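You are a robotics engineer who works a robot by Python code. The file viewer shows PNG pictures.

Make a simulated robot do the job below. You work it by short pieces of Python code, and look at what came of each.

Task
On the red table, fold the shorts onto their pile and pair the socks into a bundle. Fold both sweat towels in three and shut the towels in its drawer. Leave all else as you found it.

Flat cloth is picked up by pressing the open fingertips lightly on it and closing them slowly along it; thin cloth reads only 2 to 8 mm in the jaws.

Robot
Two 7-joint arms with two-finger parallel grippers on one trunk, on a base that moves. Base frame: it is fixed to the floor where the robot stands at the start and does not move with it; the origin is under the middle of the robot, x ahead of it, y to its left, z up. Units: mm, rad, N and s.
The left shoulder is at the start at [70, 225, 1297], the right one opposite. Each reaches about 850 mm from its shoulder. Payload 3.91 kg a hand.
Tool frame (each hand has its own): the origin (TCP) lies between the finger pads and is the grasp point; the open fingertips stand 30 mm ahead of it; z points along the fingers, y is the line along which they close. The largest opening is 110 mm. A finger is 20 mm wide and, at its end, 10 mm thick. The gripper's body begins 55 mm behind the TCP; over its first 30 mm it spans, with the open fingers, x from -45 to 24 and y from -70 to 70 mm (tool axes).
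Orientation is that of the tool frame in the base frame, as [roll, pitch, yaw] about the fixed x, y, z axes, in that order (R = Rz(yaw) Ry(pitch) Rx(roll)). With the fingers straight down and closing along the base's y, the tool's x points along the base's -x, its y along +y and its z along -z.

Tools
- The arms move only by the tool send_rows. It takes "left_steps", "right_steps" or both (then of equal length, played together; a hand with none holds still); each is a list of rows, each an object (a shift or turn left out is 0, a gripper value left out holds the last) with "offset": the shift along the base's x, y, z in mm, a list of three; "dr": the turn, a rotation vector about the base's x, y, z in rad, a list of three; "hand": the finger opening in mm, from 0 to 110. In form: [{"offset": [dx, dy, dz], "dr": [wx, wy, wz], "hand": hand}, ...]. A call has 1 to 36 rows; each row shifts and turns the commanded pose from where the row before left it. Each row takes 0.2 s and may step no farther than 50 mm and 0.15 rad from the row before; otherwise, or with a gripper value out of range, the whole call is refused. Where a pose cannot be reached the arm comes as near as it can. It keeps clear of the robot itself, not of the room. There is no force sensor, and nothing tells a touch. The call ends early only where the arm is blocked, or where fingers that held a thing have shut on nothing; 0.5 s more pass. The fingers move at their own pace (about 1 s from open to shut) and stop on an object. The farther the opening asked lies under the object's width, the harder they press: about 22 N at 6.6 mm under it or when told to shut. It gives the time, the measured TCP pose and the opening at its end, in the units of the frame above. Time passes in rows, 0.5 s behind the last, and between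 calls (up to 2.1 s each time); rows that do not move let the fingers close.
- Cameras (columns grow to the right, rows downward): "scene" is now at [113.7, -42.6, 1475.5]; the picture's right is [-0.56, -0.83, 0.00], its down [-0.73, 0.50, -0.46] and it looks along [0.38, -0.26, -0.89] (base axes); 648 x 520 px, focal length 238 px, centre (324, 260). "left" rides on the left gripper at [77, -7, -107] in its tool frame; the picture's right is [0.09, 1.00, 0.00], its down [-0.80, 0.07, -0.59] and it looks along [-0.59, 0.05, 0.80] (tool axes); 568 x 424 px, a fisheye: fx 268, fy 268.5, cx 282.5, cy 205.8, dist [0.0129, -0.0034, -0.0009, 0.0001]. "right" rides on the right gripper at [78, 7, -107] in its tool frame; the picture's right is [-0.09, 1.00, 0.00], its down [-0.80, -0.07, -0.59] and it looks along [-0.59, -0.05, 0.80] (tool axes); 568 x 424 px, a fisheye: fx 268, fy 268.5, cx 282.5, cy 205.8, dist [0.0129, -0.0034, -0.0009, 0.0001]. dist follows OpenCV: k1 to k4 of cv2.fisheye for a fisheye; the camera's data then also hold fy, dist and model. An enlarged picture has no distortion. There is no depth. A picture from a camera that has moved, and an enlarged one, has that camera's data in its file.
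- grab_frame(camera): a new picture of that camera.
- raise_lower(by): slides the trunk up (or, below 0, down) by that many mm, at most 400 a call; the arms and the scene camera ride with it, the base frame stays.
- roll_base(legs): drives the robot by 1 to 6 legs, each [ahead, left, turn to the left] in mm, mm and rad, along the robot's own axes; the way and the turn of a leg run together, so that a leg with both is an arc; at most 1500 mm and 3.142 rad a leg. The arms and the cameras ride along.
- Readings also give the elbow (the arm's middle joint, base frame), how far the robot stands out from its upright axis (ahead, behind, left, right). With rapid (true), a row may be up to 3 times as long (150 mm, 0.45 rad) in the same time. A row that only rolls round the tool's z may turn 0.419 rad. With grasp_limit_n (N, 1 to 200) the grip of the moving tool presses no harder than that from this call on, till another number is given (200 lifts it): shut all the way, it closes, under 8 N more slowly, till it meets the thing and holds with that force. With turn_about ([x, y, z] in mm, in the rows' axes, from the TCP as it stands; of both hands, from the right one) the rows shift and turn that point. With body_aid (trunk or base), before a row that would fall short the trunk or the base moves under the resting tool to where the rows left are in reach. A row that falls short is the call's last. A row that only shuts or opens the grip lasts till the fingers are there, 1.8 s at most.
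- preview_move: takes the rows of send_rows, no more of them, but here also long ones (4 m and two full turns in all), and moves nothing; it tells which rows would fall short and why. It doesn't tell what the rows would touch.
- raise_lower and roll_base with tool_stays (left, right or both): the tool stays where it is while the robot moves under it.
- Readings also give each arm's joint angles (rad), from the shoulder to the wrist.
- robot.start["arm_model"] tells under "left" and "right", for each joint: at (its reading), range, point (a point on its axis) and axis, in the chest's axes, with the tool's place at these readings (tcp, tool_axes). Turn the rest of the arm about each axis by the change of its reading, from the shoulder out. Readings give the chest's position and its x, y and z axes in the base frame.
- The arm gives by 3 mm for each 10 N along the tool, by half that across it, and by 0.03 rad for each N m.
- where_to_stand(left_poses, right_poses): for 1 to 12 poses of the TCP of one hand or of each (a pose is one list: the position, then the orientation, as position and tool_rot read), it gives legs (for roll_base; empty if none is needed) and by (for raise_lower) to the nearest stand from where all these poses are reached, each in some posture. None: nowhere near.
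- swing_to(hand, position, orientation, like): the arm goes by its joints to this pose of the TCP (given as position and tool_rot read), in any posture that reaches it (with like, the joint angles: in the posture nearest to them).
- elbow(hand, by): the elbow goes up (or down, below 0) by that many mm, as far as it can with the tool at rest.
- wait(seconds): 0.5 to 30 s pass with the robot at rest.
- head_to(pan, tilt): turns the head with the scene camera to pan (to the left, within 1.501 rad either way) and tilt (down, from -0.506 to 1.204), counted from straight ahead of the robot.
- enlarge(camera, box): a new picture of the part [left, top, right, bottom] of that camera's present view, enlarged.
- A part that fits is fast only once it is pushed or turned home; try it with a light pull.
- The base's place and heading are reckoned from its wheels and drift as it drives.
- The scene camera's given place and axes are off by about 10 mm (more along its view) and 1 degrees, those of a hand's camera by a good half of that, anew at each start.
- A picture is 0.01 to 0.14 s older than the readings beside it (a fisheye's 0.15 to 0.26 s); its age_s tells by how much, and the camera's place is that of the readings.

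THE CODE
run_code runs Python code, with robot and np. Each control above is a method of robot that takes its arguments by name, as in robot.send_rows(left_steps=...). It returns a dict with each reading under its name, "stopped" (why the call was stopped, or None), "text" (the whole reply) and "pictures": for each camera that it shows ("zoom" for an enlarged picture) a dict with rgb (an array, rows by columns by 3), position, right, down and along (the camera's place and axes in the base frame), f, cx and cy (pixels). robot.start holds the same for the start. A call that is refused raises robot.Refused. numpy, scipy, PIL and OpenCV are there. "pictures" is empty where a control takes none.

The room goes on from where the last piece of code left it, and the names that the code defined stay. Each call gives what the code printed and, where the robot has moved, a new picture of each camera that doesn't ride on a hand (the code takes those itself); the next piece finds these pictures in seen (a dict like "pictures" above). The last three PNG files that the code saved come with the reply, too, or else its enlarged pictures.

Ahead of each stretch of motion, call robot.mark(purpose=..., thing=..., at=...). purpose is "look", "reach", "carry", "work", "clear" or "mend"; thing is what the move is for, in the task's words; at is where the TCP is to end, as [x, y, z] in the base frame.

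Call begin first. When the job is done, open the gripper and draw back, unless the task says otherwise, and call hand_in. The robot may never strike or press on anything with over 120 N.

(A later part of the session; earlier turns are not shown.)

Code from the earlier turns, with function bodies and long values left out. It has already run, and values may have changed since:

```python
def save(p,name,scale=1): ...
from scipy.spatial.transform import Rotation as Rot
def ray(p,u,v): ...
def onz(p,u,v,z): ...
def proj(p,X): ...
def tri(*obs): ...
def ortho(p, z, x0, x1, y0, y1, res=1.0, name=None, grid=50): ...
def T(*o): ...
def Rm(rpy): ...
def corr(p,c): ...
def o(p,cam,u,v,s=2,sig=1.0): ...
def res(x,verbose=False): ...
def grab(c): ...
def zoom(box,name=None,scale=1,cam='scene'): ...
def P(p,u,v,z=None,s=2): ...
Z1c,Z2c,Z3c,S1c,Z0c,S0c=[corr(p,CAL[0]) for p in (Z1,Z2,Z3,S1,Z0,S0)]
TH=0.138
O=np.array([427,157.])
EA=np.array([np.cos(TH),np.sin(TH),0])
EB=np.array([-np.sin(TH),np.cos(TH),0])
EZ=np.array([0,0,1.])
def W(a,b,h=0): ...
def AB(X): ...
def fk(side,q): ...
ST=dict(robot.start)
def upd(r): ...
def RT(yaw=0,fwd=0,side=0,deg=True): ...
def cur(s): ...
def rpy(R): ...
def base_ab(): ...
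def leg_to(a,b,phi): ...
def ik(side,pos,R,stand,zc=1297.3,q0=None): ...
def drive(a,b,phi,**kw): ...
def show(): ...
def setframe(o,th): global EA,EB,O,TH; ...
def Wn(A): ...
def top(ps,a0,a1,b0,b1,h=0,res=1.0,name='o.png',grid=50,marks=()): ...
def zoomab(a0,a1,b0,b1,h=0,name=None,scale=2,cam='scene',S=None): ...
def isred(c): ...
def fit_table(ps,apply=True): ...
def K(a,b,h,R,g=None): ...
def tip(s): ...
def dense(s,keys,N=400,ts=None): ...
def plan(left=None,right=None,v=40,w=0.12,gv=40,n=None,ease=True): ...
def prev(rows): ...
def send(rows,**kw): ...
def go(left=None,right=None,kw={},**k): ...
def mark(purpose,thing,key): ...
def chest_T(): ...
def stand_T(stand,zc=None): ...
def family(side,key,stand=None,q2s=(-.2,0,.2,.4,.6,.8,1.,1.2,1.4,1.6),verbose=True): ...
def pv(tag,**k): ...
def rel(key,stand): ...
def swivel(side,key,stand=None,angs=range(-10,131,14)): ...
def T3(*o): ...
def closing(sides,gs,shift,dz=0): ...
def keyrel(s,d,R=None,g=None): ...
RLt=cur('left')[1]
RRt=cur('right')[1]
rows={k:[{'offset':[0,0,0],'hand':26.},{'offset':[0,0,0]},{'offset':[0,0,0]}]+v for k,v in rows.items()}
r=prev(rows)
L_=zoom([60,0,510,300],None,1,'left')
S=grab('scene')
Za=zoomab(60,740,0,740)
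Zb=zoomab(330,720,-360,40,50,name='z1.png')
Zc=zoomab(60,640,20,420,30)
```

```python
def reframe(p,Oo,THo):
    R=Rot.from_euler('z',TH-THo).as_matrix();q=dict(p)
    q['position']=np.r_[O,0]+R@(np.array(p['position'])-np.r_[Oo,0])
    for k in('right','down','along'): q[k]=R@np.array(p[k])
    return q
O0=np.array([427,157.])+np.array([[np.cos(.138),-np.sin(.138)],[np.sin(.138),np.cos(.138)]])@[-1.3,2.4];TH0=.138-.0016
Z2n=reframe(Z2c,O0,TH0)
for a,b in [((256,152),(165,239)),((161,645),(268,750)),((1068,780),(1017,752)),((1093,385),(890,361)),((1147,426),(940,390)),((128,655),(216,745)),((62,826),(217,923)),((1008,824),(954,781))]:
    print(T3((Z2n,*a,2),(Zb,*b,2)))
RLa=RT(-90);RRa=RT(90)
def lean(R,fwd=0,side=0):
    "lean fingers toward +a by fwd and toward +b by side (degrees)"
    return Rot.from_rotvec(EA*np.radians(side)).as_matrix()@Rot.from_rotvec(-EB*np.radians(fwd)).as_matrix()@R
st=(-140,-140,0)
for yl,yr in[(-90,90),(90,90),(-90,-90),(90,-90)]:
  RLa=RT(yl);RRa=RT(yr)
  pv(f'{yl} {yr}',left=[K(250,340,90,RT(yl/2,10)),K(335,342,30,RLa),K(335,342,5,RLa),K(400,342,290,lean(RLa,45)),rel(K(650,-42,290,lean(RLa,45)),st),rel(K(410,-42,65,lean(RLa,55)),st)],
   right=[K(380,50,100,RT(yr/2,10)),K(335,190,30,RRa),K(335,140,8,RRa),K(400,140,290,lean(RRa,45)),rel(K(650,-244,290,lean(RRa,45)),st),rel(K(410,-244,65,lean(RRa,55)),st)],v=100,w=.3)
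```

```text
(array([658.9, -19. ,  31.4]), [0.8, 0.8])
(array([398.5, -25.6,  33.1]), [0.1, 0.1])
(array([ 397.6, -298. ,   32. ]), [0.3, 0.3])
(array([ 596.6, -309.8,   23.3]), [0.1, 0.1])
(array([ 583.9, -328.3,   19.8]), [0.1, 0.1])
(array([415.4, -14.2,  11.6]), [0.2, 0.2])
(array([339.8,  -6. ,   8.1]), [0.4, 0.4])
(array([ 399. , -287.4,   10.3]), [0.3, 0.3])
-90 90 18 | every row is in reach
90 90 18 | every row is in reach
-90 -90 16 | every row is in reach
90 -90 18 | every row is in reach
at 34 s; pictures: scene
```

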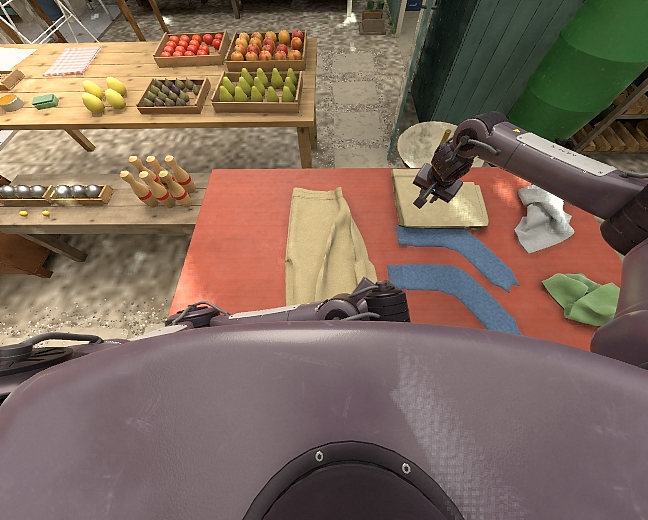

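```python
RLa=RT(-90);RRa=RT(90)
kl=K(332,341,6.5,RLa,80);kr=K(332,192,8.5,RRa,80)
rows=plan([K(270,320,90,RT(-60,8),70),K(332,341,40,RLa,80),kl],[K(380,100,100,RT(40,8),70),K(332,192,42,RRa,80),kr],v=45,w=.14);r=prev(rows)
if 'every row' in r['text']:
    # stop above the cloth first
    rows=plan([K(270,320,90,RT(-60,8),70),K(332,341,32,RLa,80)],[K(380,100,100,RT(40,8),70),K(332,192,34,RRa,80)],v=45,w=.14)
    mark('reach','shorts',kl);send(rows);show();print(tip('left'),tip('right'))
    HL=zoom([100,40,470,260],'hl.png',1.4,'left');HR=zoom([100,40,470,260],'hr.png',1.4,'right');Zc=zoomab(150,500,60,420,30,name='z1.png')
```

```text
18 rows; left hand would fall short: row 6, 7, 8, 9, 10, 11, 12, 13, 14 (row 6: the arm would meet the robot's body; short by 27.0 mm and 0.052 rad; another posture of the arm reaches the last pose; with body_aid the robot looks for a place from which the rows are in reach)
at 34 s; pictures: scene
```

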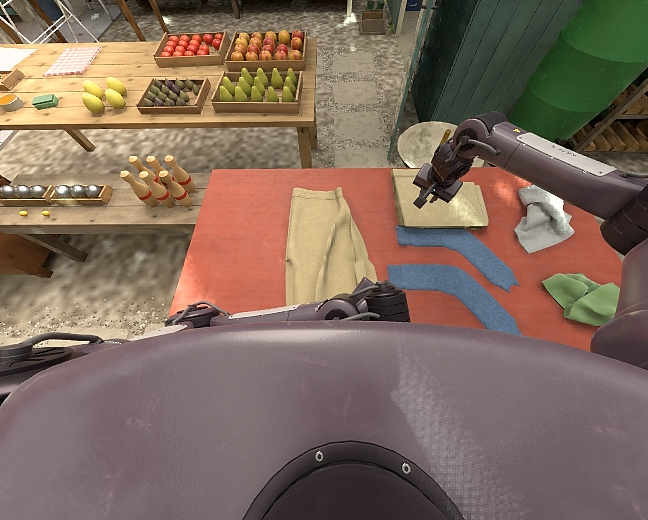

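```python
def tryrows(rows,**kw):
    ok=True
    r=robot.preview_move(**{k:v[:36] for k,v in rows.items()})
    if 'every row' not in r['text']: print('NOT RUN:',r['text'][:500]);return False
    r=send(rows,**kw);return not r['stopped']
rows=plan([K(290,280,90,lean(RT(-65),25),70),K(332,341,32,RLa,80)],[K(380,100,100,RT(40,8),70),K(332,192,34,RRa,80)],v=45,w=.14)
mark('reach','shorts',kl)
if tryrows(rows):
    show();print(tip('left'),tip('right'))
    HL=zoom([100,40,470,260],'hl.png',1.4,'left');HR=zoom([100,40,470,260],'hr.png',1.4,'right');Zc=zoomab(150,500,60,420,30,name='z1.png')
```

```text
left [331.6 339.7  62.4] z [-0. -0. -1.] y [ 1.  0. -0.] grip 79.4 q [ 0.24 -0.12 -0.05  1.48 -0.6  -1.76 -0.9 ] elb [-14.2 406.  217. ]
right [332.  193.1  64.8] z [-0.  0. -1.] y [-1.  0.  0.] grip 78.7 q [ 1.37  0.15 -1.86  1.19 -1.2  -0.06  1.05] elb [188.  -33.4 436. ]
base (array([-178.8,  219.2]), np.float64(0.2)) chest z 1298.1 t 38.9
[331.5 339.6  32.4] [331.8 193.2  34.8]
at 39 s; pictures: scene, hl.png, hr.png, z1.png
```

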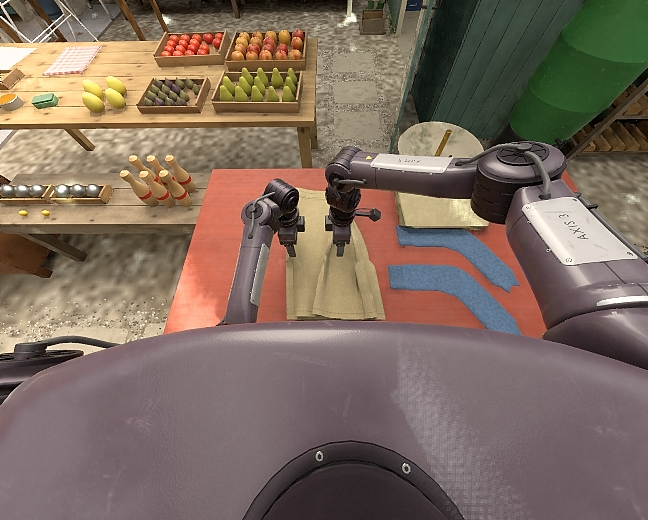

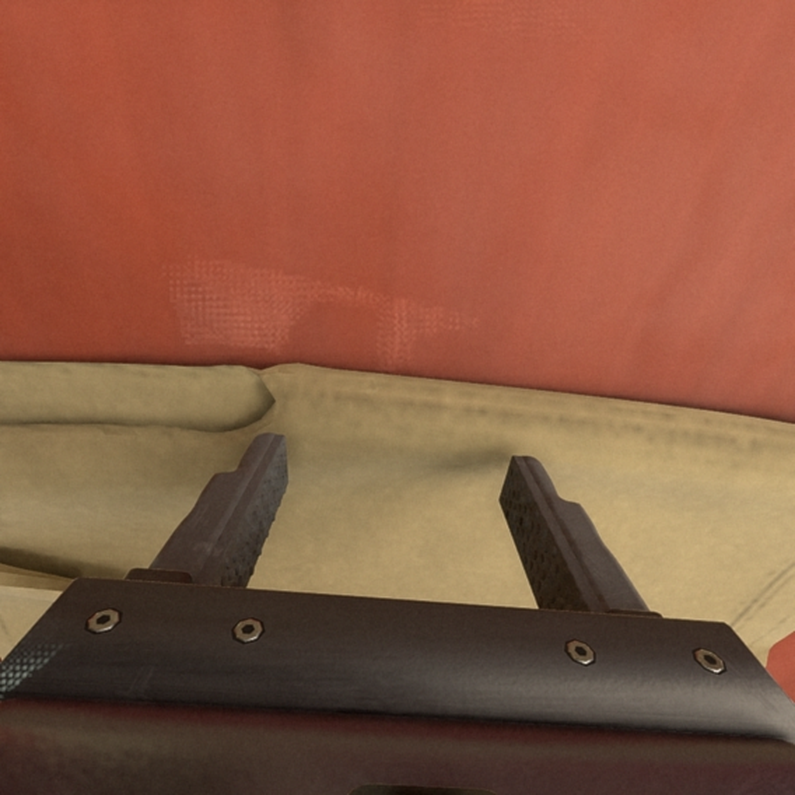

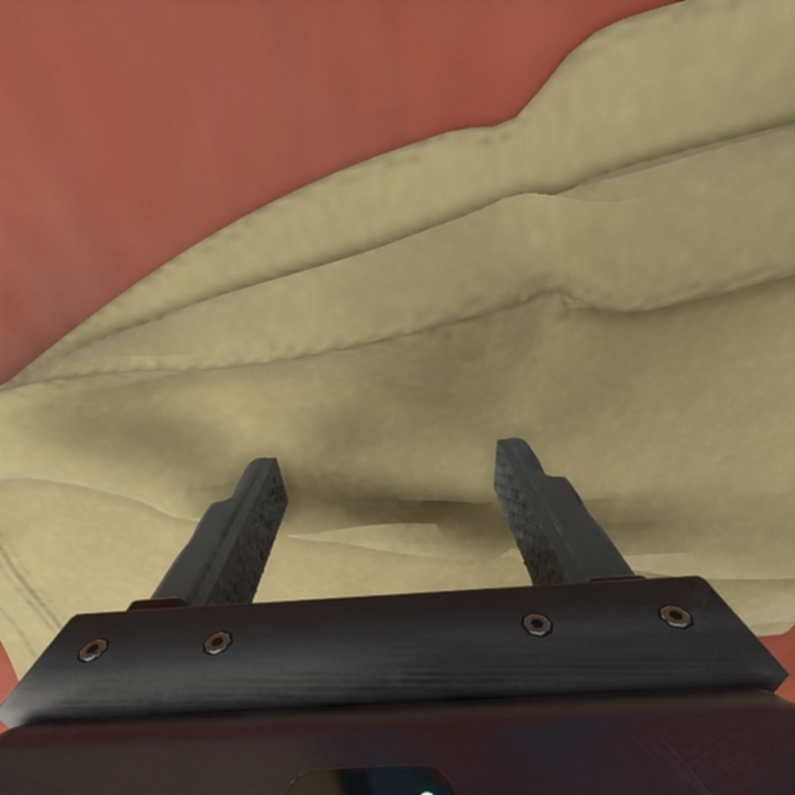

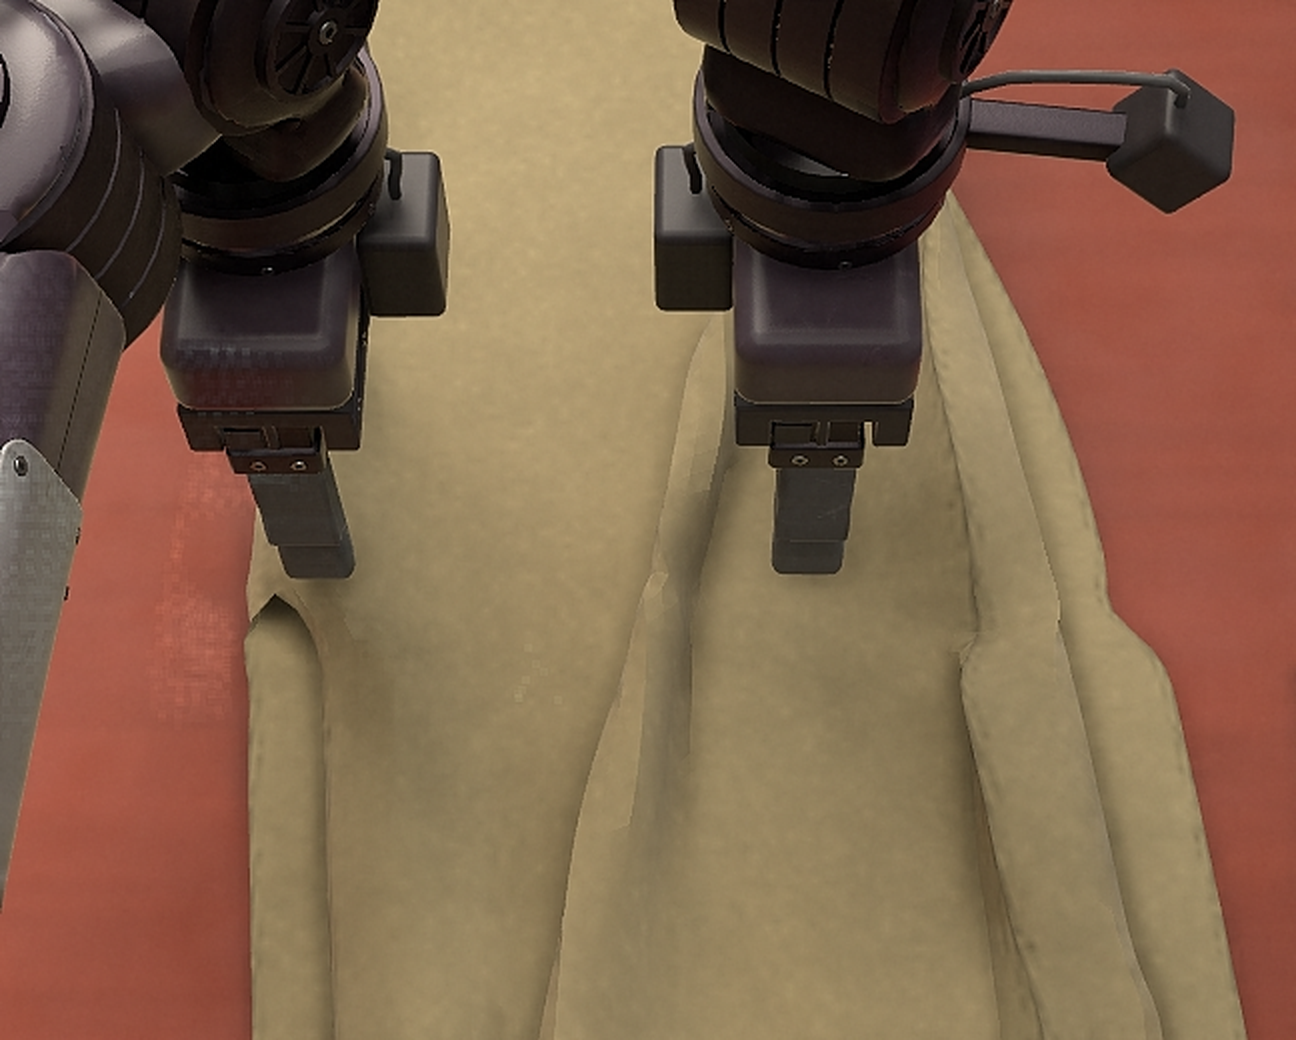

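```python
kl=K(332,339,6.5,RLa);kr=K(332,192,9,RRa)
go([kl],[kr],n=3);print(tip('left'),tip('right'))
HR=zoom([100,40,470,260],'hr.png',1.2,'right')
```

```text
[333.1 338.9   8.7] [331.7 190.5   8.7]
at 41 s; pictures: scene, hr.png
```

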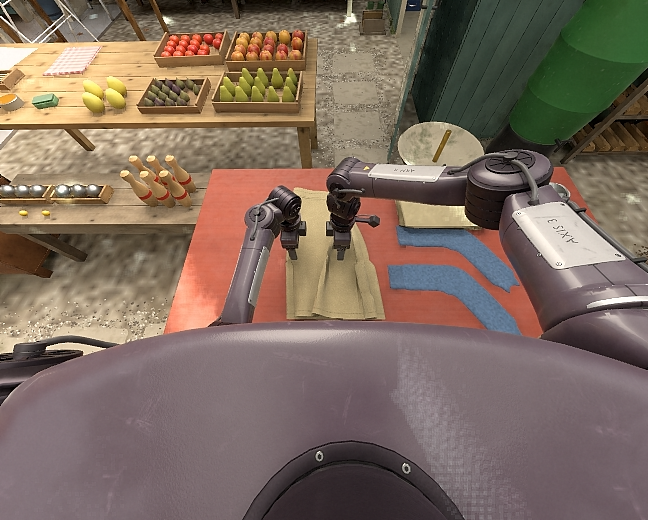

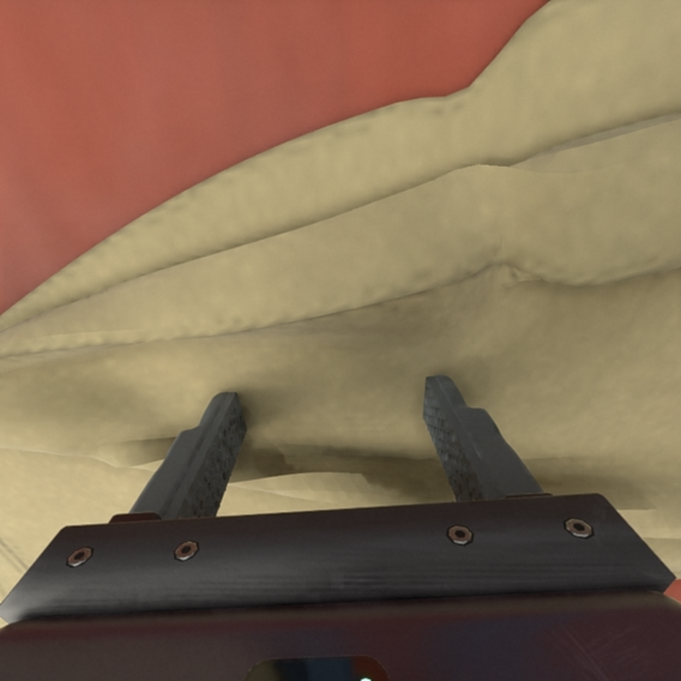

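```python
def rw(d=(0,0,0),dr=None,hand=None):
    r={'offset':(d[0]*EA+d[1]*EB+d[2]*EZ).round(2).tolist()}
    if dr is not None: r['dr']=list(map(float,dr))
    if hand is not None: r['hand']=float(hand)
    return r
mark('work','shorts',K(332,140,8,RRa))
send({'left_steps':[rw((0,0,-1))]+[rw()]*4,'right_steps':[rw((0,0,-1))]+[rw((0,-12,0))]*4});print(tip('left'),tip('right'))
HR=zoom([100,40,470,260],'hr.png',1.2,'right');Zc=zoomab(80,600,40,420,30,name='z1.png')
```

```text
[333.4 338.5   8.2] [331.9 142.8   8.3]
at 42 s; pictures: scene, hr.png, z1.png
```

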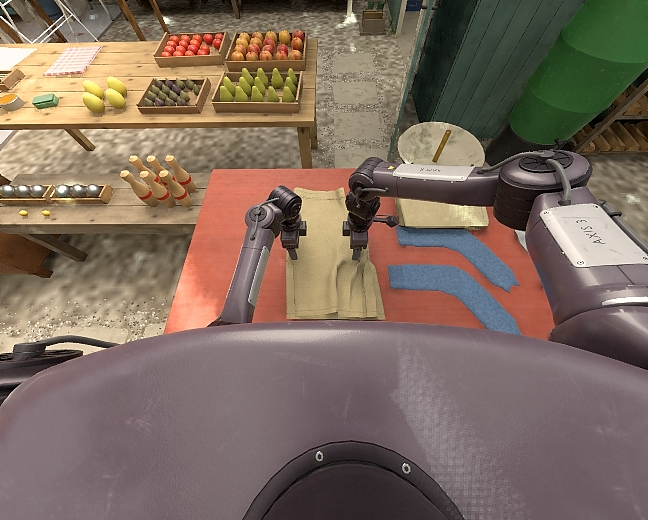

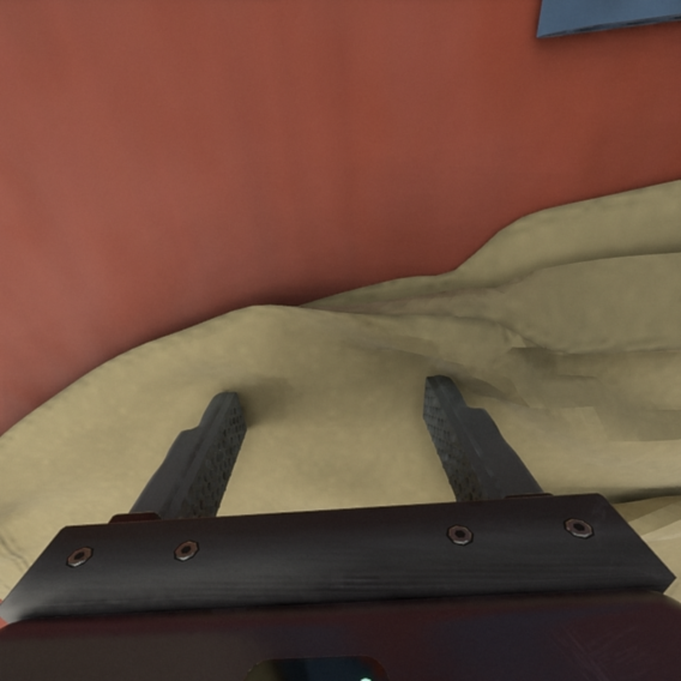

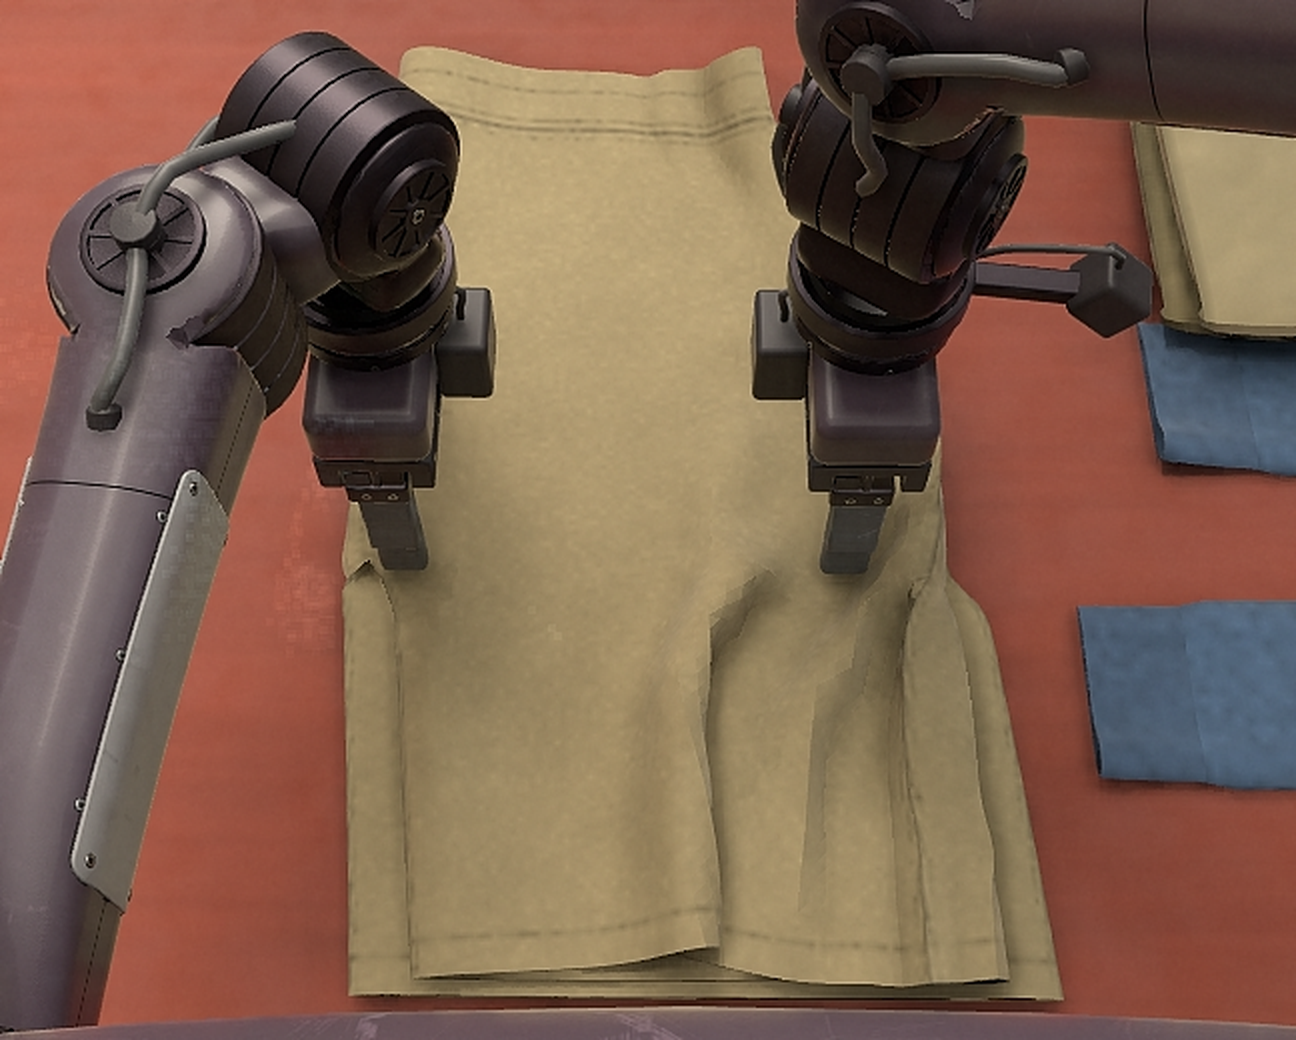

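```python
gs=[72,64,56,48,40,32,25]
send({'left_steps':[rw()]+[rw(hand=g) for g in gs]+[rw(hand=0),rw(),rw()],'right_steps':[rw((0,0,-2))]+[rw(hand=g) for g in gs]+[rw(hand=0),rw(),rw()]})
print(tip('left'),tip('right'),ST['left_grip_width'],ST['right_grip_width'])
HL=zoom([130,60,440,250],'hl.png',1.2,'left');HR=zoom([130,60,440,250],'hr.png',1.2,'right');Zc=zoomab(80,600,40,420,30,name='z1.png',scale=1.5)
```

```text
[333.  338.3   8.6] [331.4 142.6   9.5] 11.4 10.6
at 48 s; pictures: scene, hl.png, hr.png, z1.png
```

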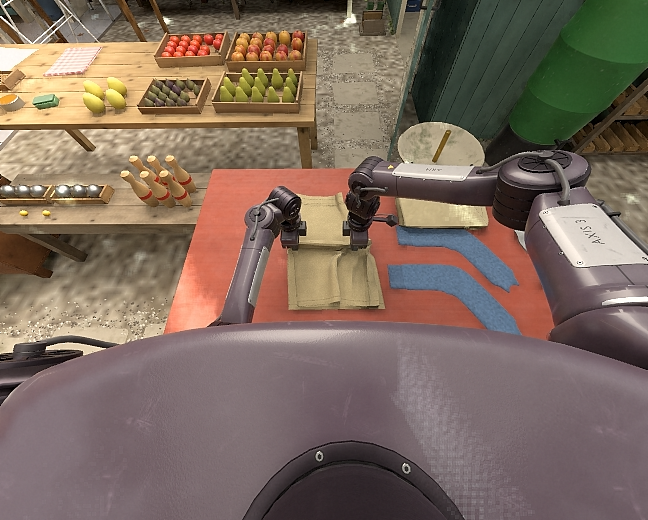

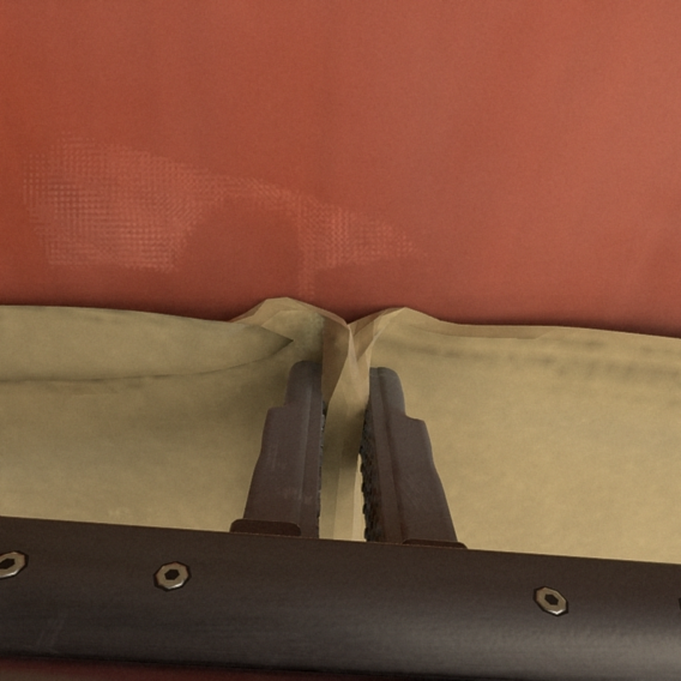

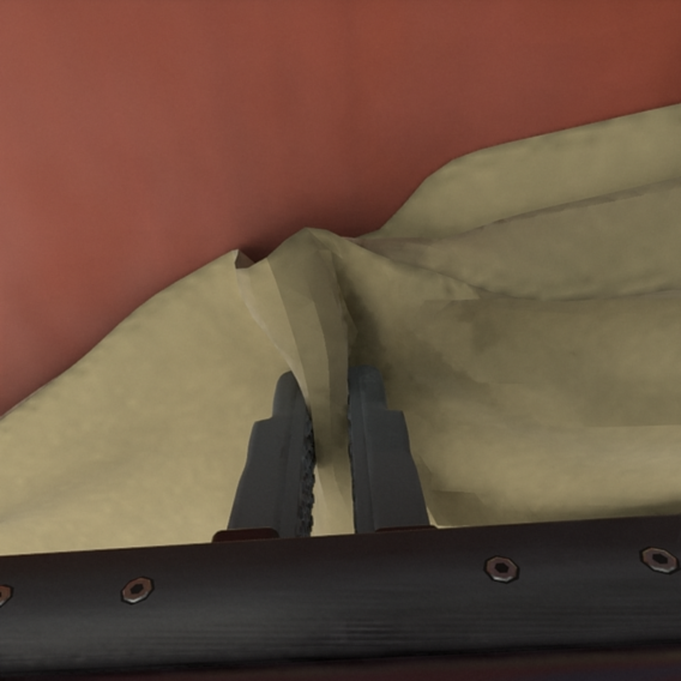

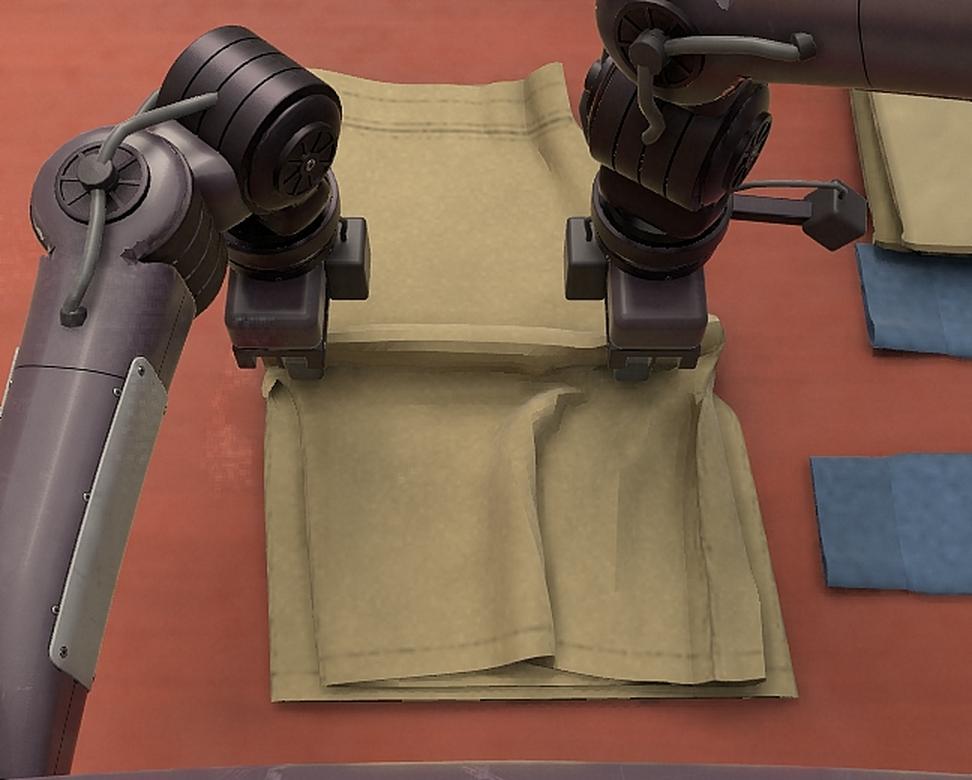

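```python
mark('carry','shorts',K(400,240,290,lean(RLa,40)))
send({'left_steps':[rw((0,0,12)),rw((0,.5,22)),rw((0,.5,22))],'right_steps':[rw((0,0,12)),rw((0,-.5,22)),rw((0,-.5,22))]})
print(tip('left'),tip('right'),ST['left_grip_width'],ST['right_grip_width'])
HL=zoom([130,40,440,250],'hl.png',1.2,'left');HR=zoom([130,40,440,250],'hr.png',1.2,'right');Zc=zoomab(80,600,40,420,30,name='z1.png',scale=1.5)
```

```text
[332.2 339.3  61.3] [332.6 141.6  61.6] 10.6 10.3
at 49 s; pictures: scene, hl.png, hr.png, z1.png
```

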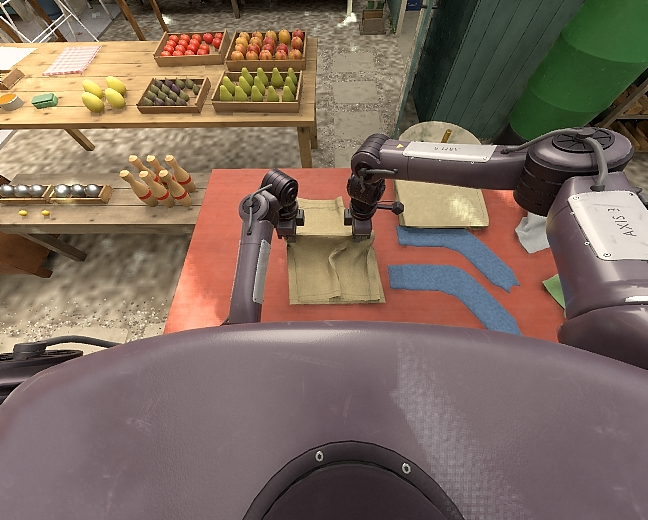

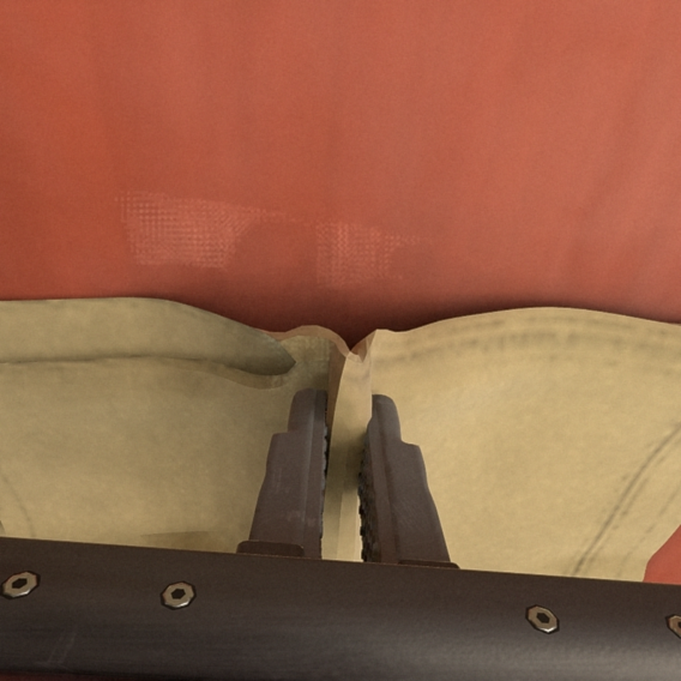

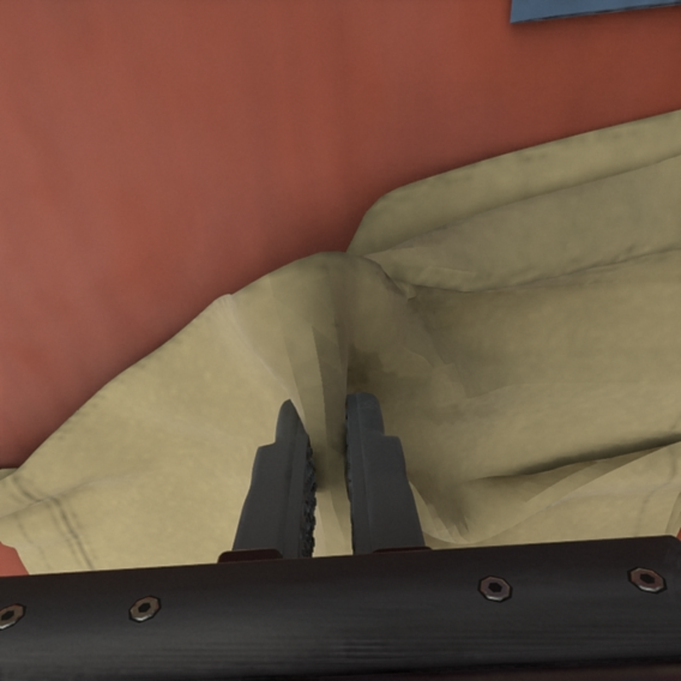

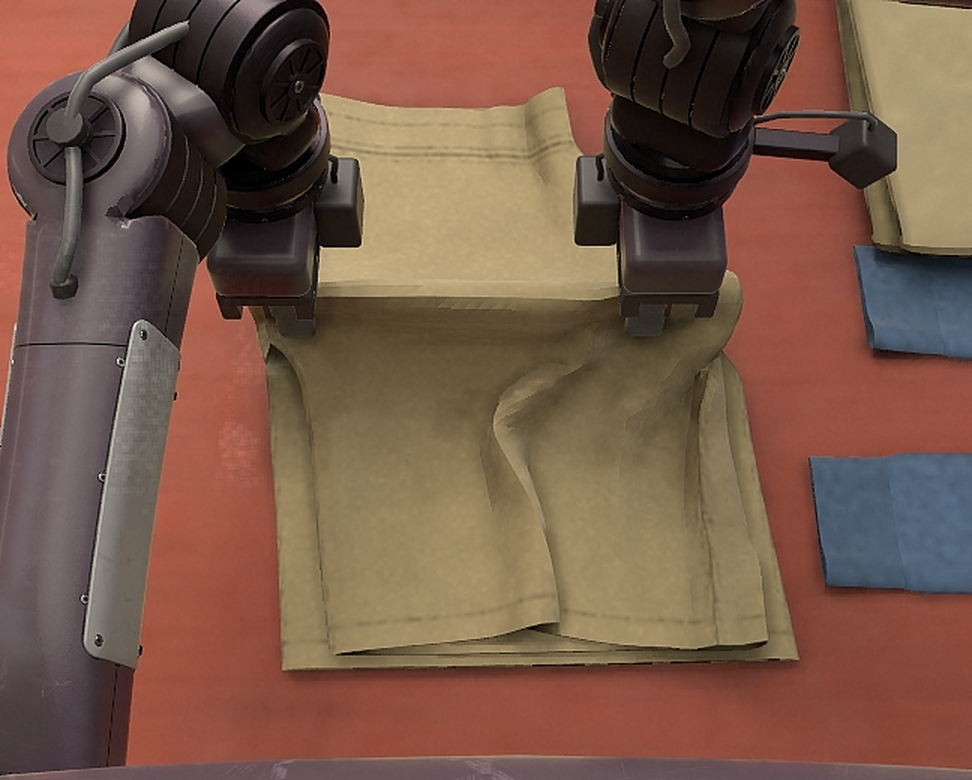

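```python
rows=plan([K(335,339.5,150,lean(RLa,12))],[K(335,141,150,lean(RRa,12))],v=28)
tryrows(rows);print(tip('left'),tip('right'),ST['left_grip_width'],ST['right_grip_width'])
HR=zoom([100,20,470,250],'hr.png',1.2,'right');Zc=zoomab(130,500,40,420,150,name='z1.png',scale=1.5)
```

```text
[335.4 339.5 149.8] [334.6 141.3 149.7] 10.6 9.9
at 51 s; pictures: scene, hr.png, z1.png
```

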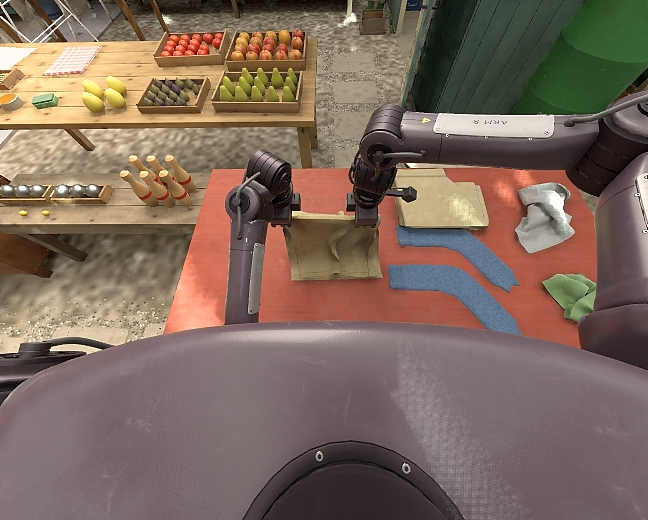

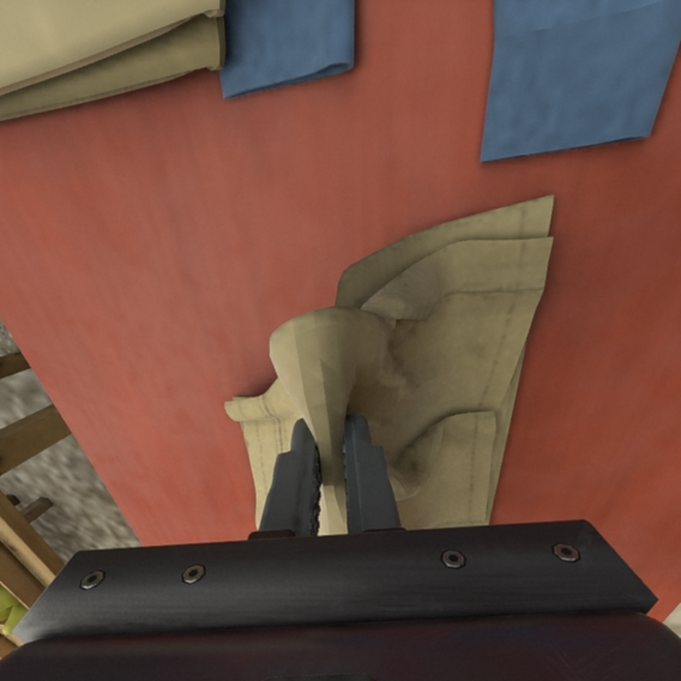

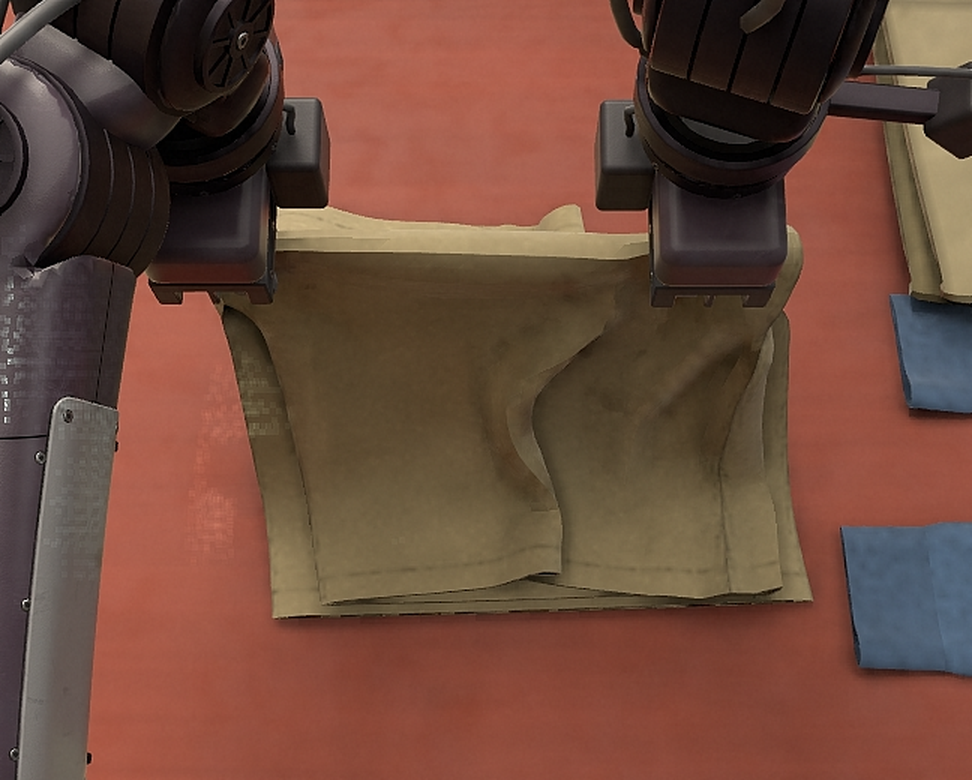

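```python
rows=plan([K(345,339.5,225,lean(RLa,22)),K(430,339.5,280,lean(RLa,35))],[K(345,141,225,lean(RRa,22)),K(430,141,280,lean(RRa,35))],v=28)
mark('carry','shorts',K(470,-45,280,lean(RLa,35)))
if tryrows(rows):
    drive(-140,-166,0);print(tip('left'),tip('right'),ST['left_grip_width'],ST['right_grip_width'])
    S=grab('scene');Za=zoomab(100,740,100,740);Zb=zoomab(100,740,-740,-300);fit_table([S,Za,Zb]);show()
    HR=zoom([60,0,510,280],'hr.png',1.2,'right');HL=zoom([60,0,510,280],'hl.png',1.2,'left');Zc=zoomab(330,720,-380,60,250,name='z1.png',scale=1.5)
```

```text
drive None (array([-137.3, -171.1]), np.float64(0.2))
[467.8 -49.6 279.7] [ 468.5 -247.9  279.6] 10.6 9.1
table shift [ 1.0101 -2.7545  0.008 ] [(78, 73, -0.0), (76, 68, 0.3), (78, 78, 0.4)]
left [449.2 -50.5 304.2] z [ 0.57 -0.   -0.82] y [ 0.82 -0.01  0.57] grip 10.6 q [ 0.43 -0.04 -0.18  1.9  -0.45 -1.73 -0.96] elb [ 75.4  41.3 237. ]
right [ 448.3 -248.8  304.2] z [ 0.57 -0.   -0.82] y [-0.82  0.   -0.57] grip 9.1 q [ 1.89  0.46 -1.86  1.74 -1.2  -0.34  1.26] elb [ 194.7 -510.1  581. ]
base (array([-139.6, -167.3]), np.float64(-0.3)) chest z 1297.4 t 56.2
at 57 s; pictures: scene, hr.png, hl.png, z1.png
```

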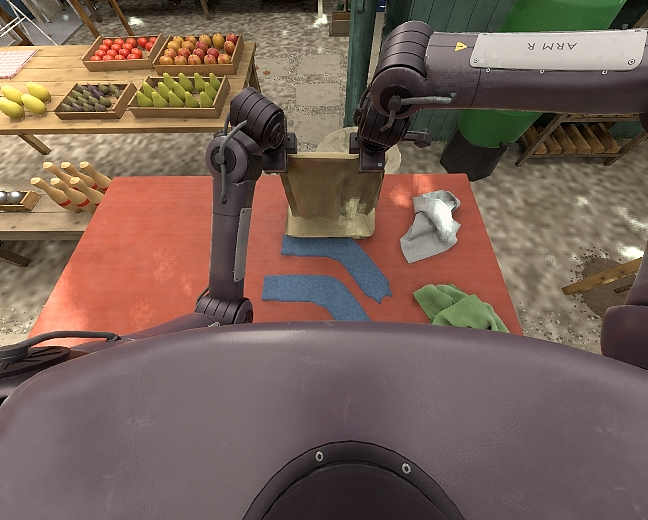

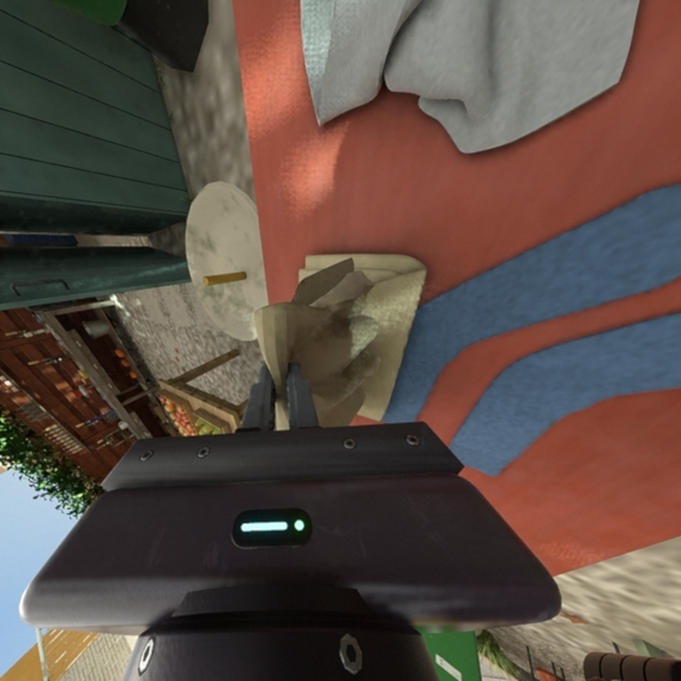

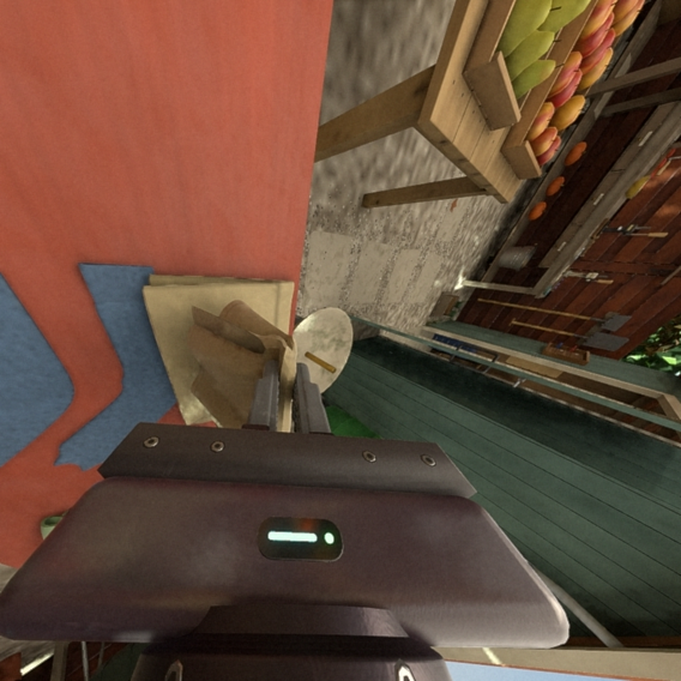

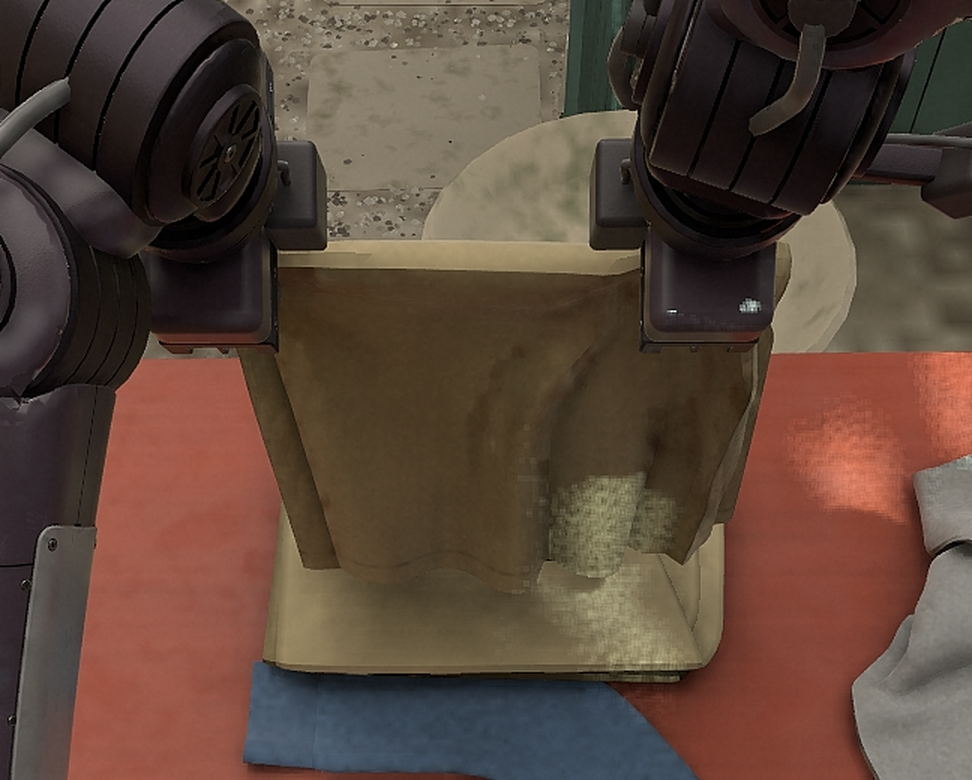

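```python
print(T3((Zc,303,568,1.5),(HL,192,306,1.2)),T3((Zc,725,522,1.5),(HR,353,258,1.2)),T3((Zc,683,563,1.5),(HR,372,286,1.2)))
HL=zoom([170,120,300,240],'hl.png',1.5,'left');HR=zoom([230,100,370,240],'hr.png',1.5,'right')
```

```text
(array([451.2, -44.3,  63.3]), [0.7, 0.7]) (array([ 490.7, -317.5,   56. ]), [0.4, 0.4]) (array([ 456.7, -284.9,   59.6]), [2.0, 2.0])
at 57 s; pictures: hl.png, hr.png
```

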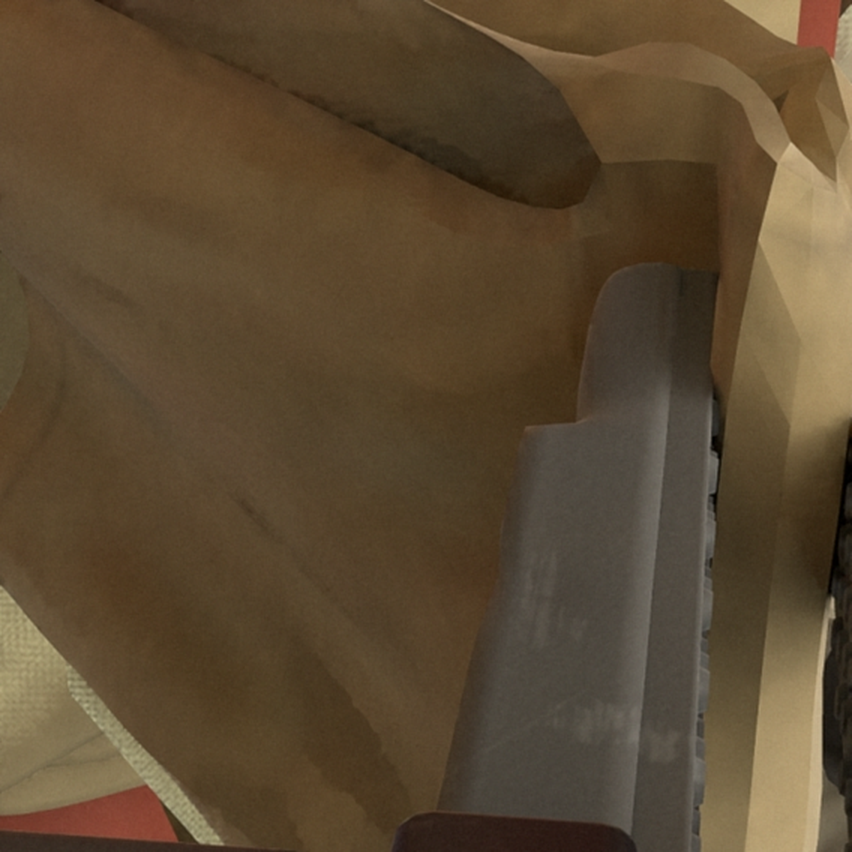

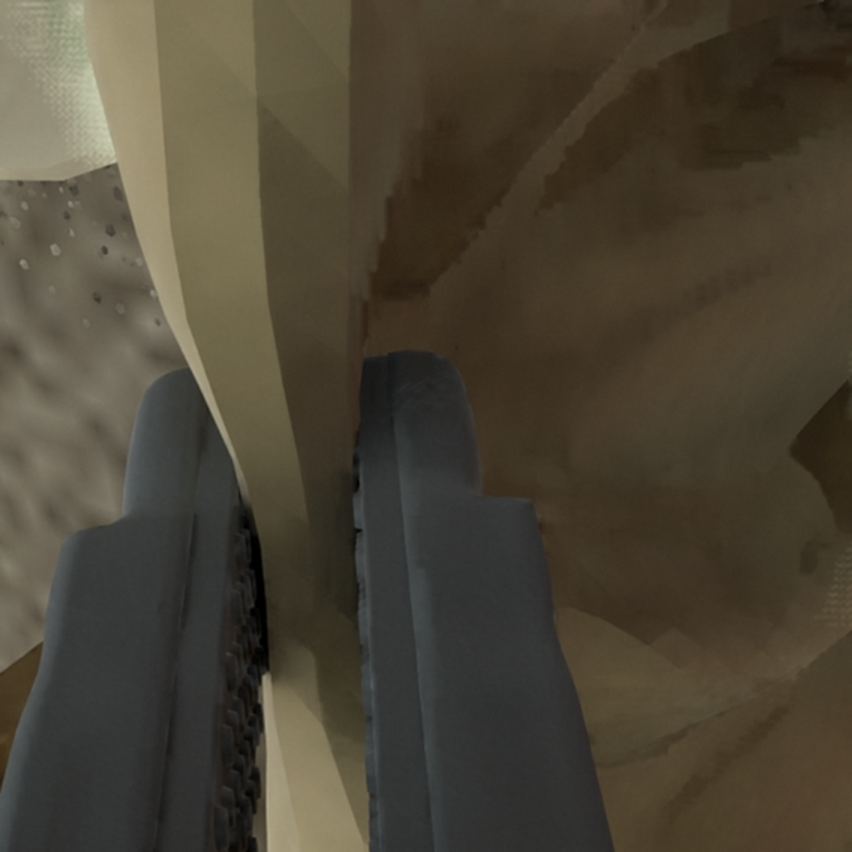

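```python
path=[(600,280,42),(690,262,50),(700,241,50),(645,228,50),(565,178,50),(495,116,52),(452,70,55)]
rows=plan([K(a,-47,h,lean(RLa,l)) for a,h,l in path],[K(a,-245,h,lean(RRa,l)) for a,h,l in path],v=22)
print(len(rows['left_steps']))
mark('carry','shorts',K(430,-47,50,lean(RLa,55)))
if tryrows(rows):
    print(tip('left'),tip('right'),ST['left_grip_width'],ST['right_grip_width'])
    HR=zoom([100,40,470,260],'hr.png',1.2,'right');HL=zoom([100,40,470,260],'hl.png',1.2,'left');Zc=zoomab(330,720,-380,60,60,name='z1.png',scale=2)
```

```text
27
[451.7 -45.6  69.5] [ 451.7 -243.7   69.9] 10.6 9.1
at 63 s; pictures: scene, hr.png, hl.png, z1.png
```

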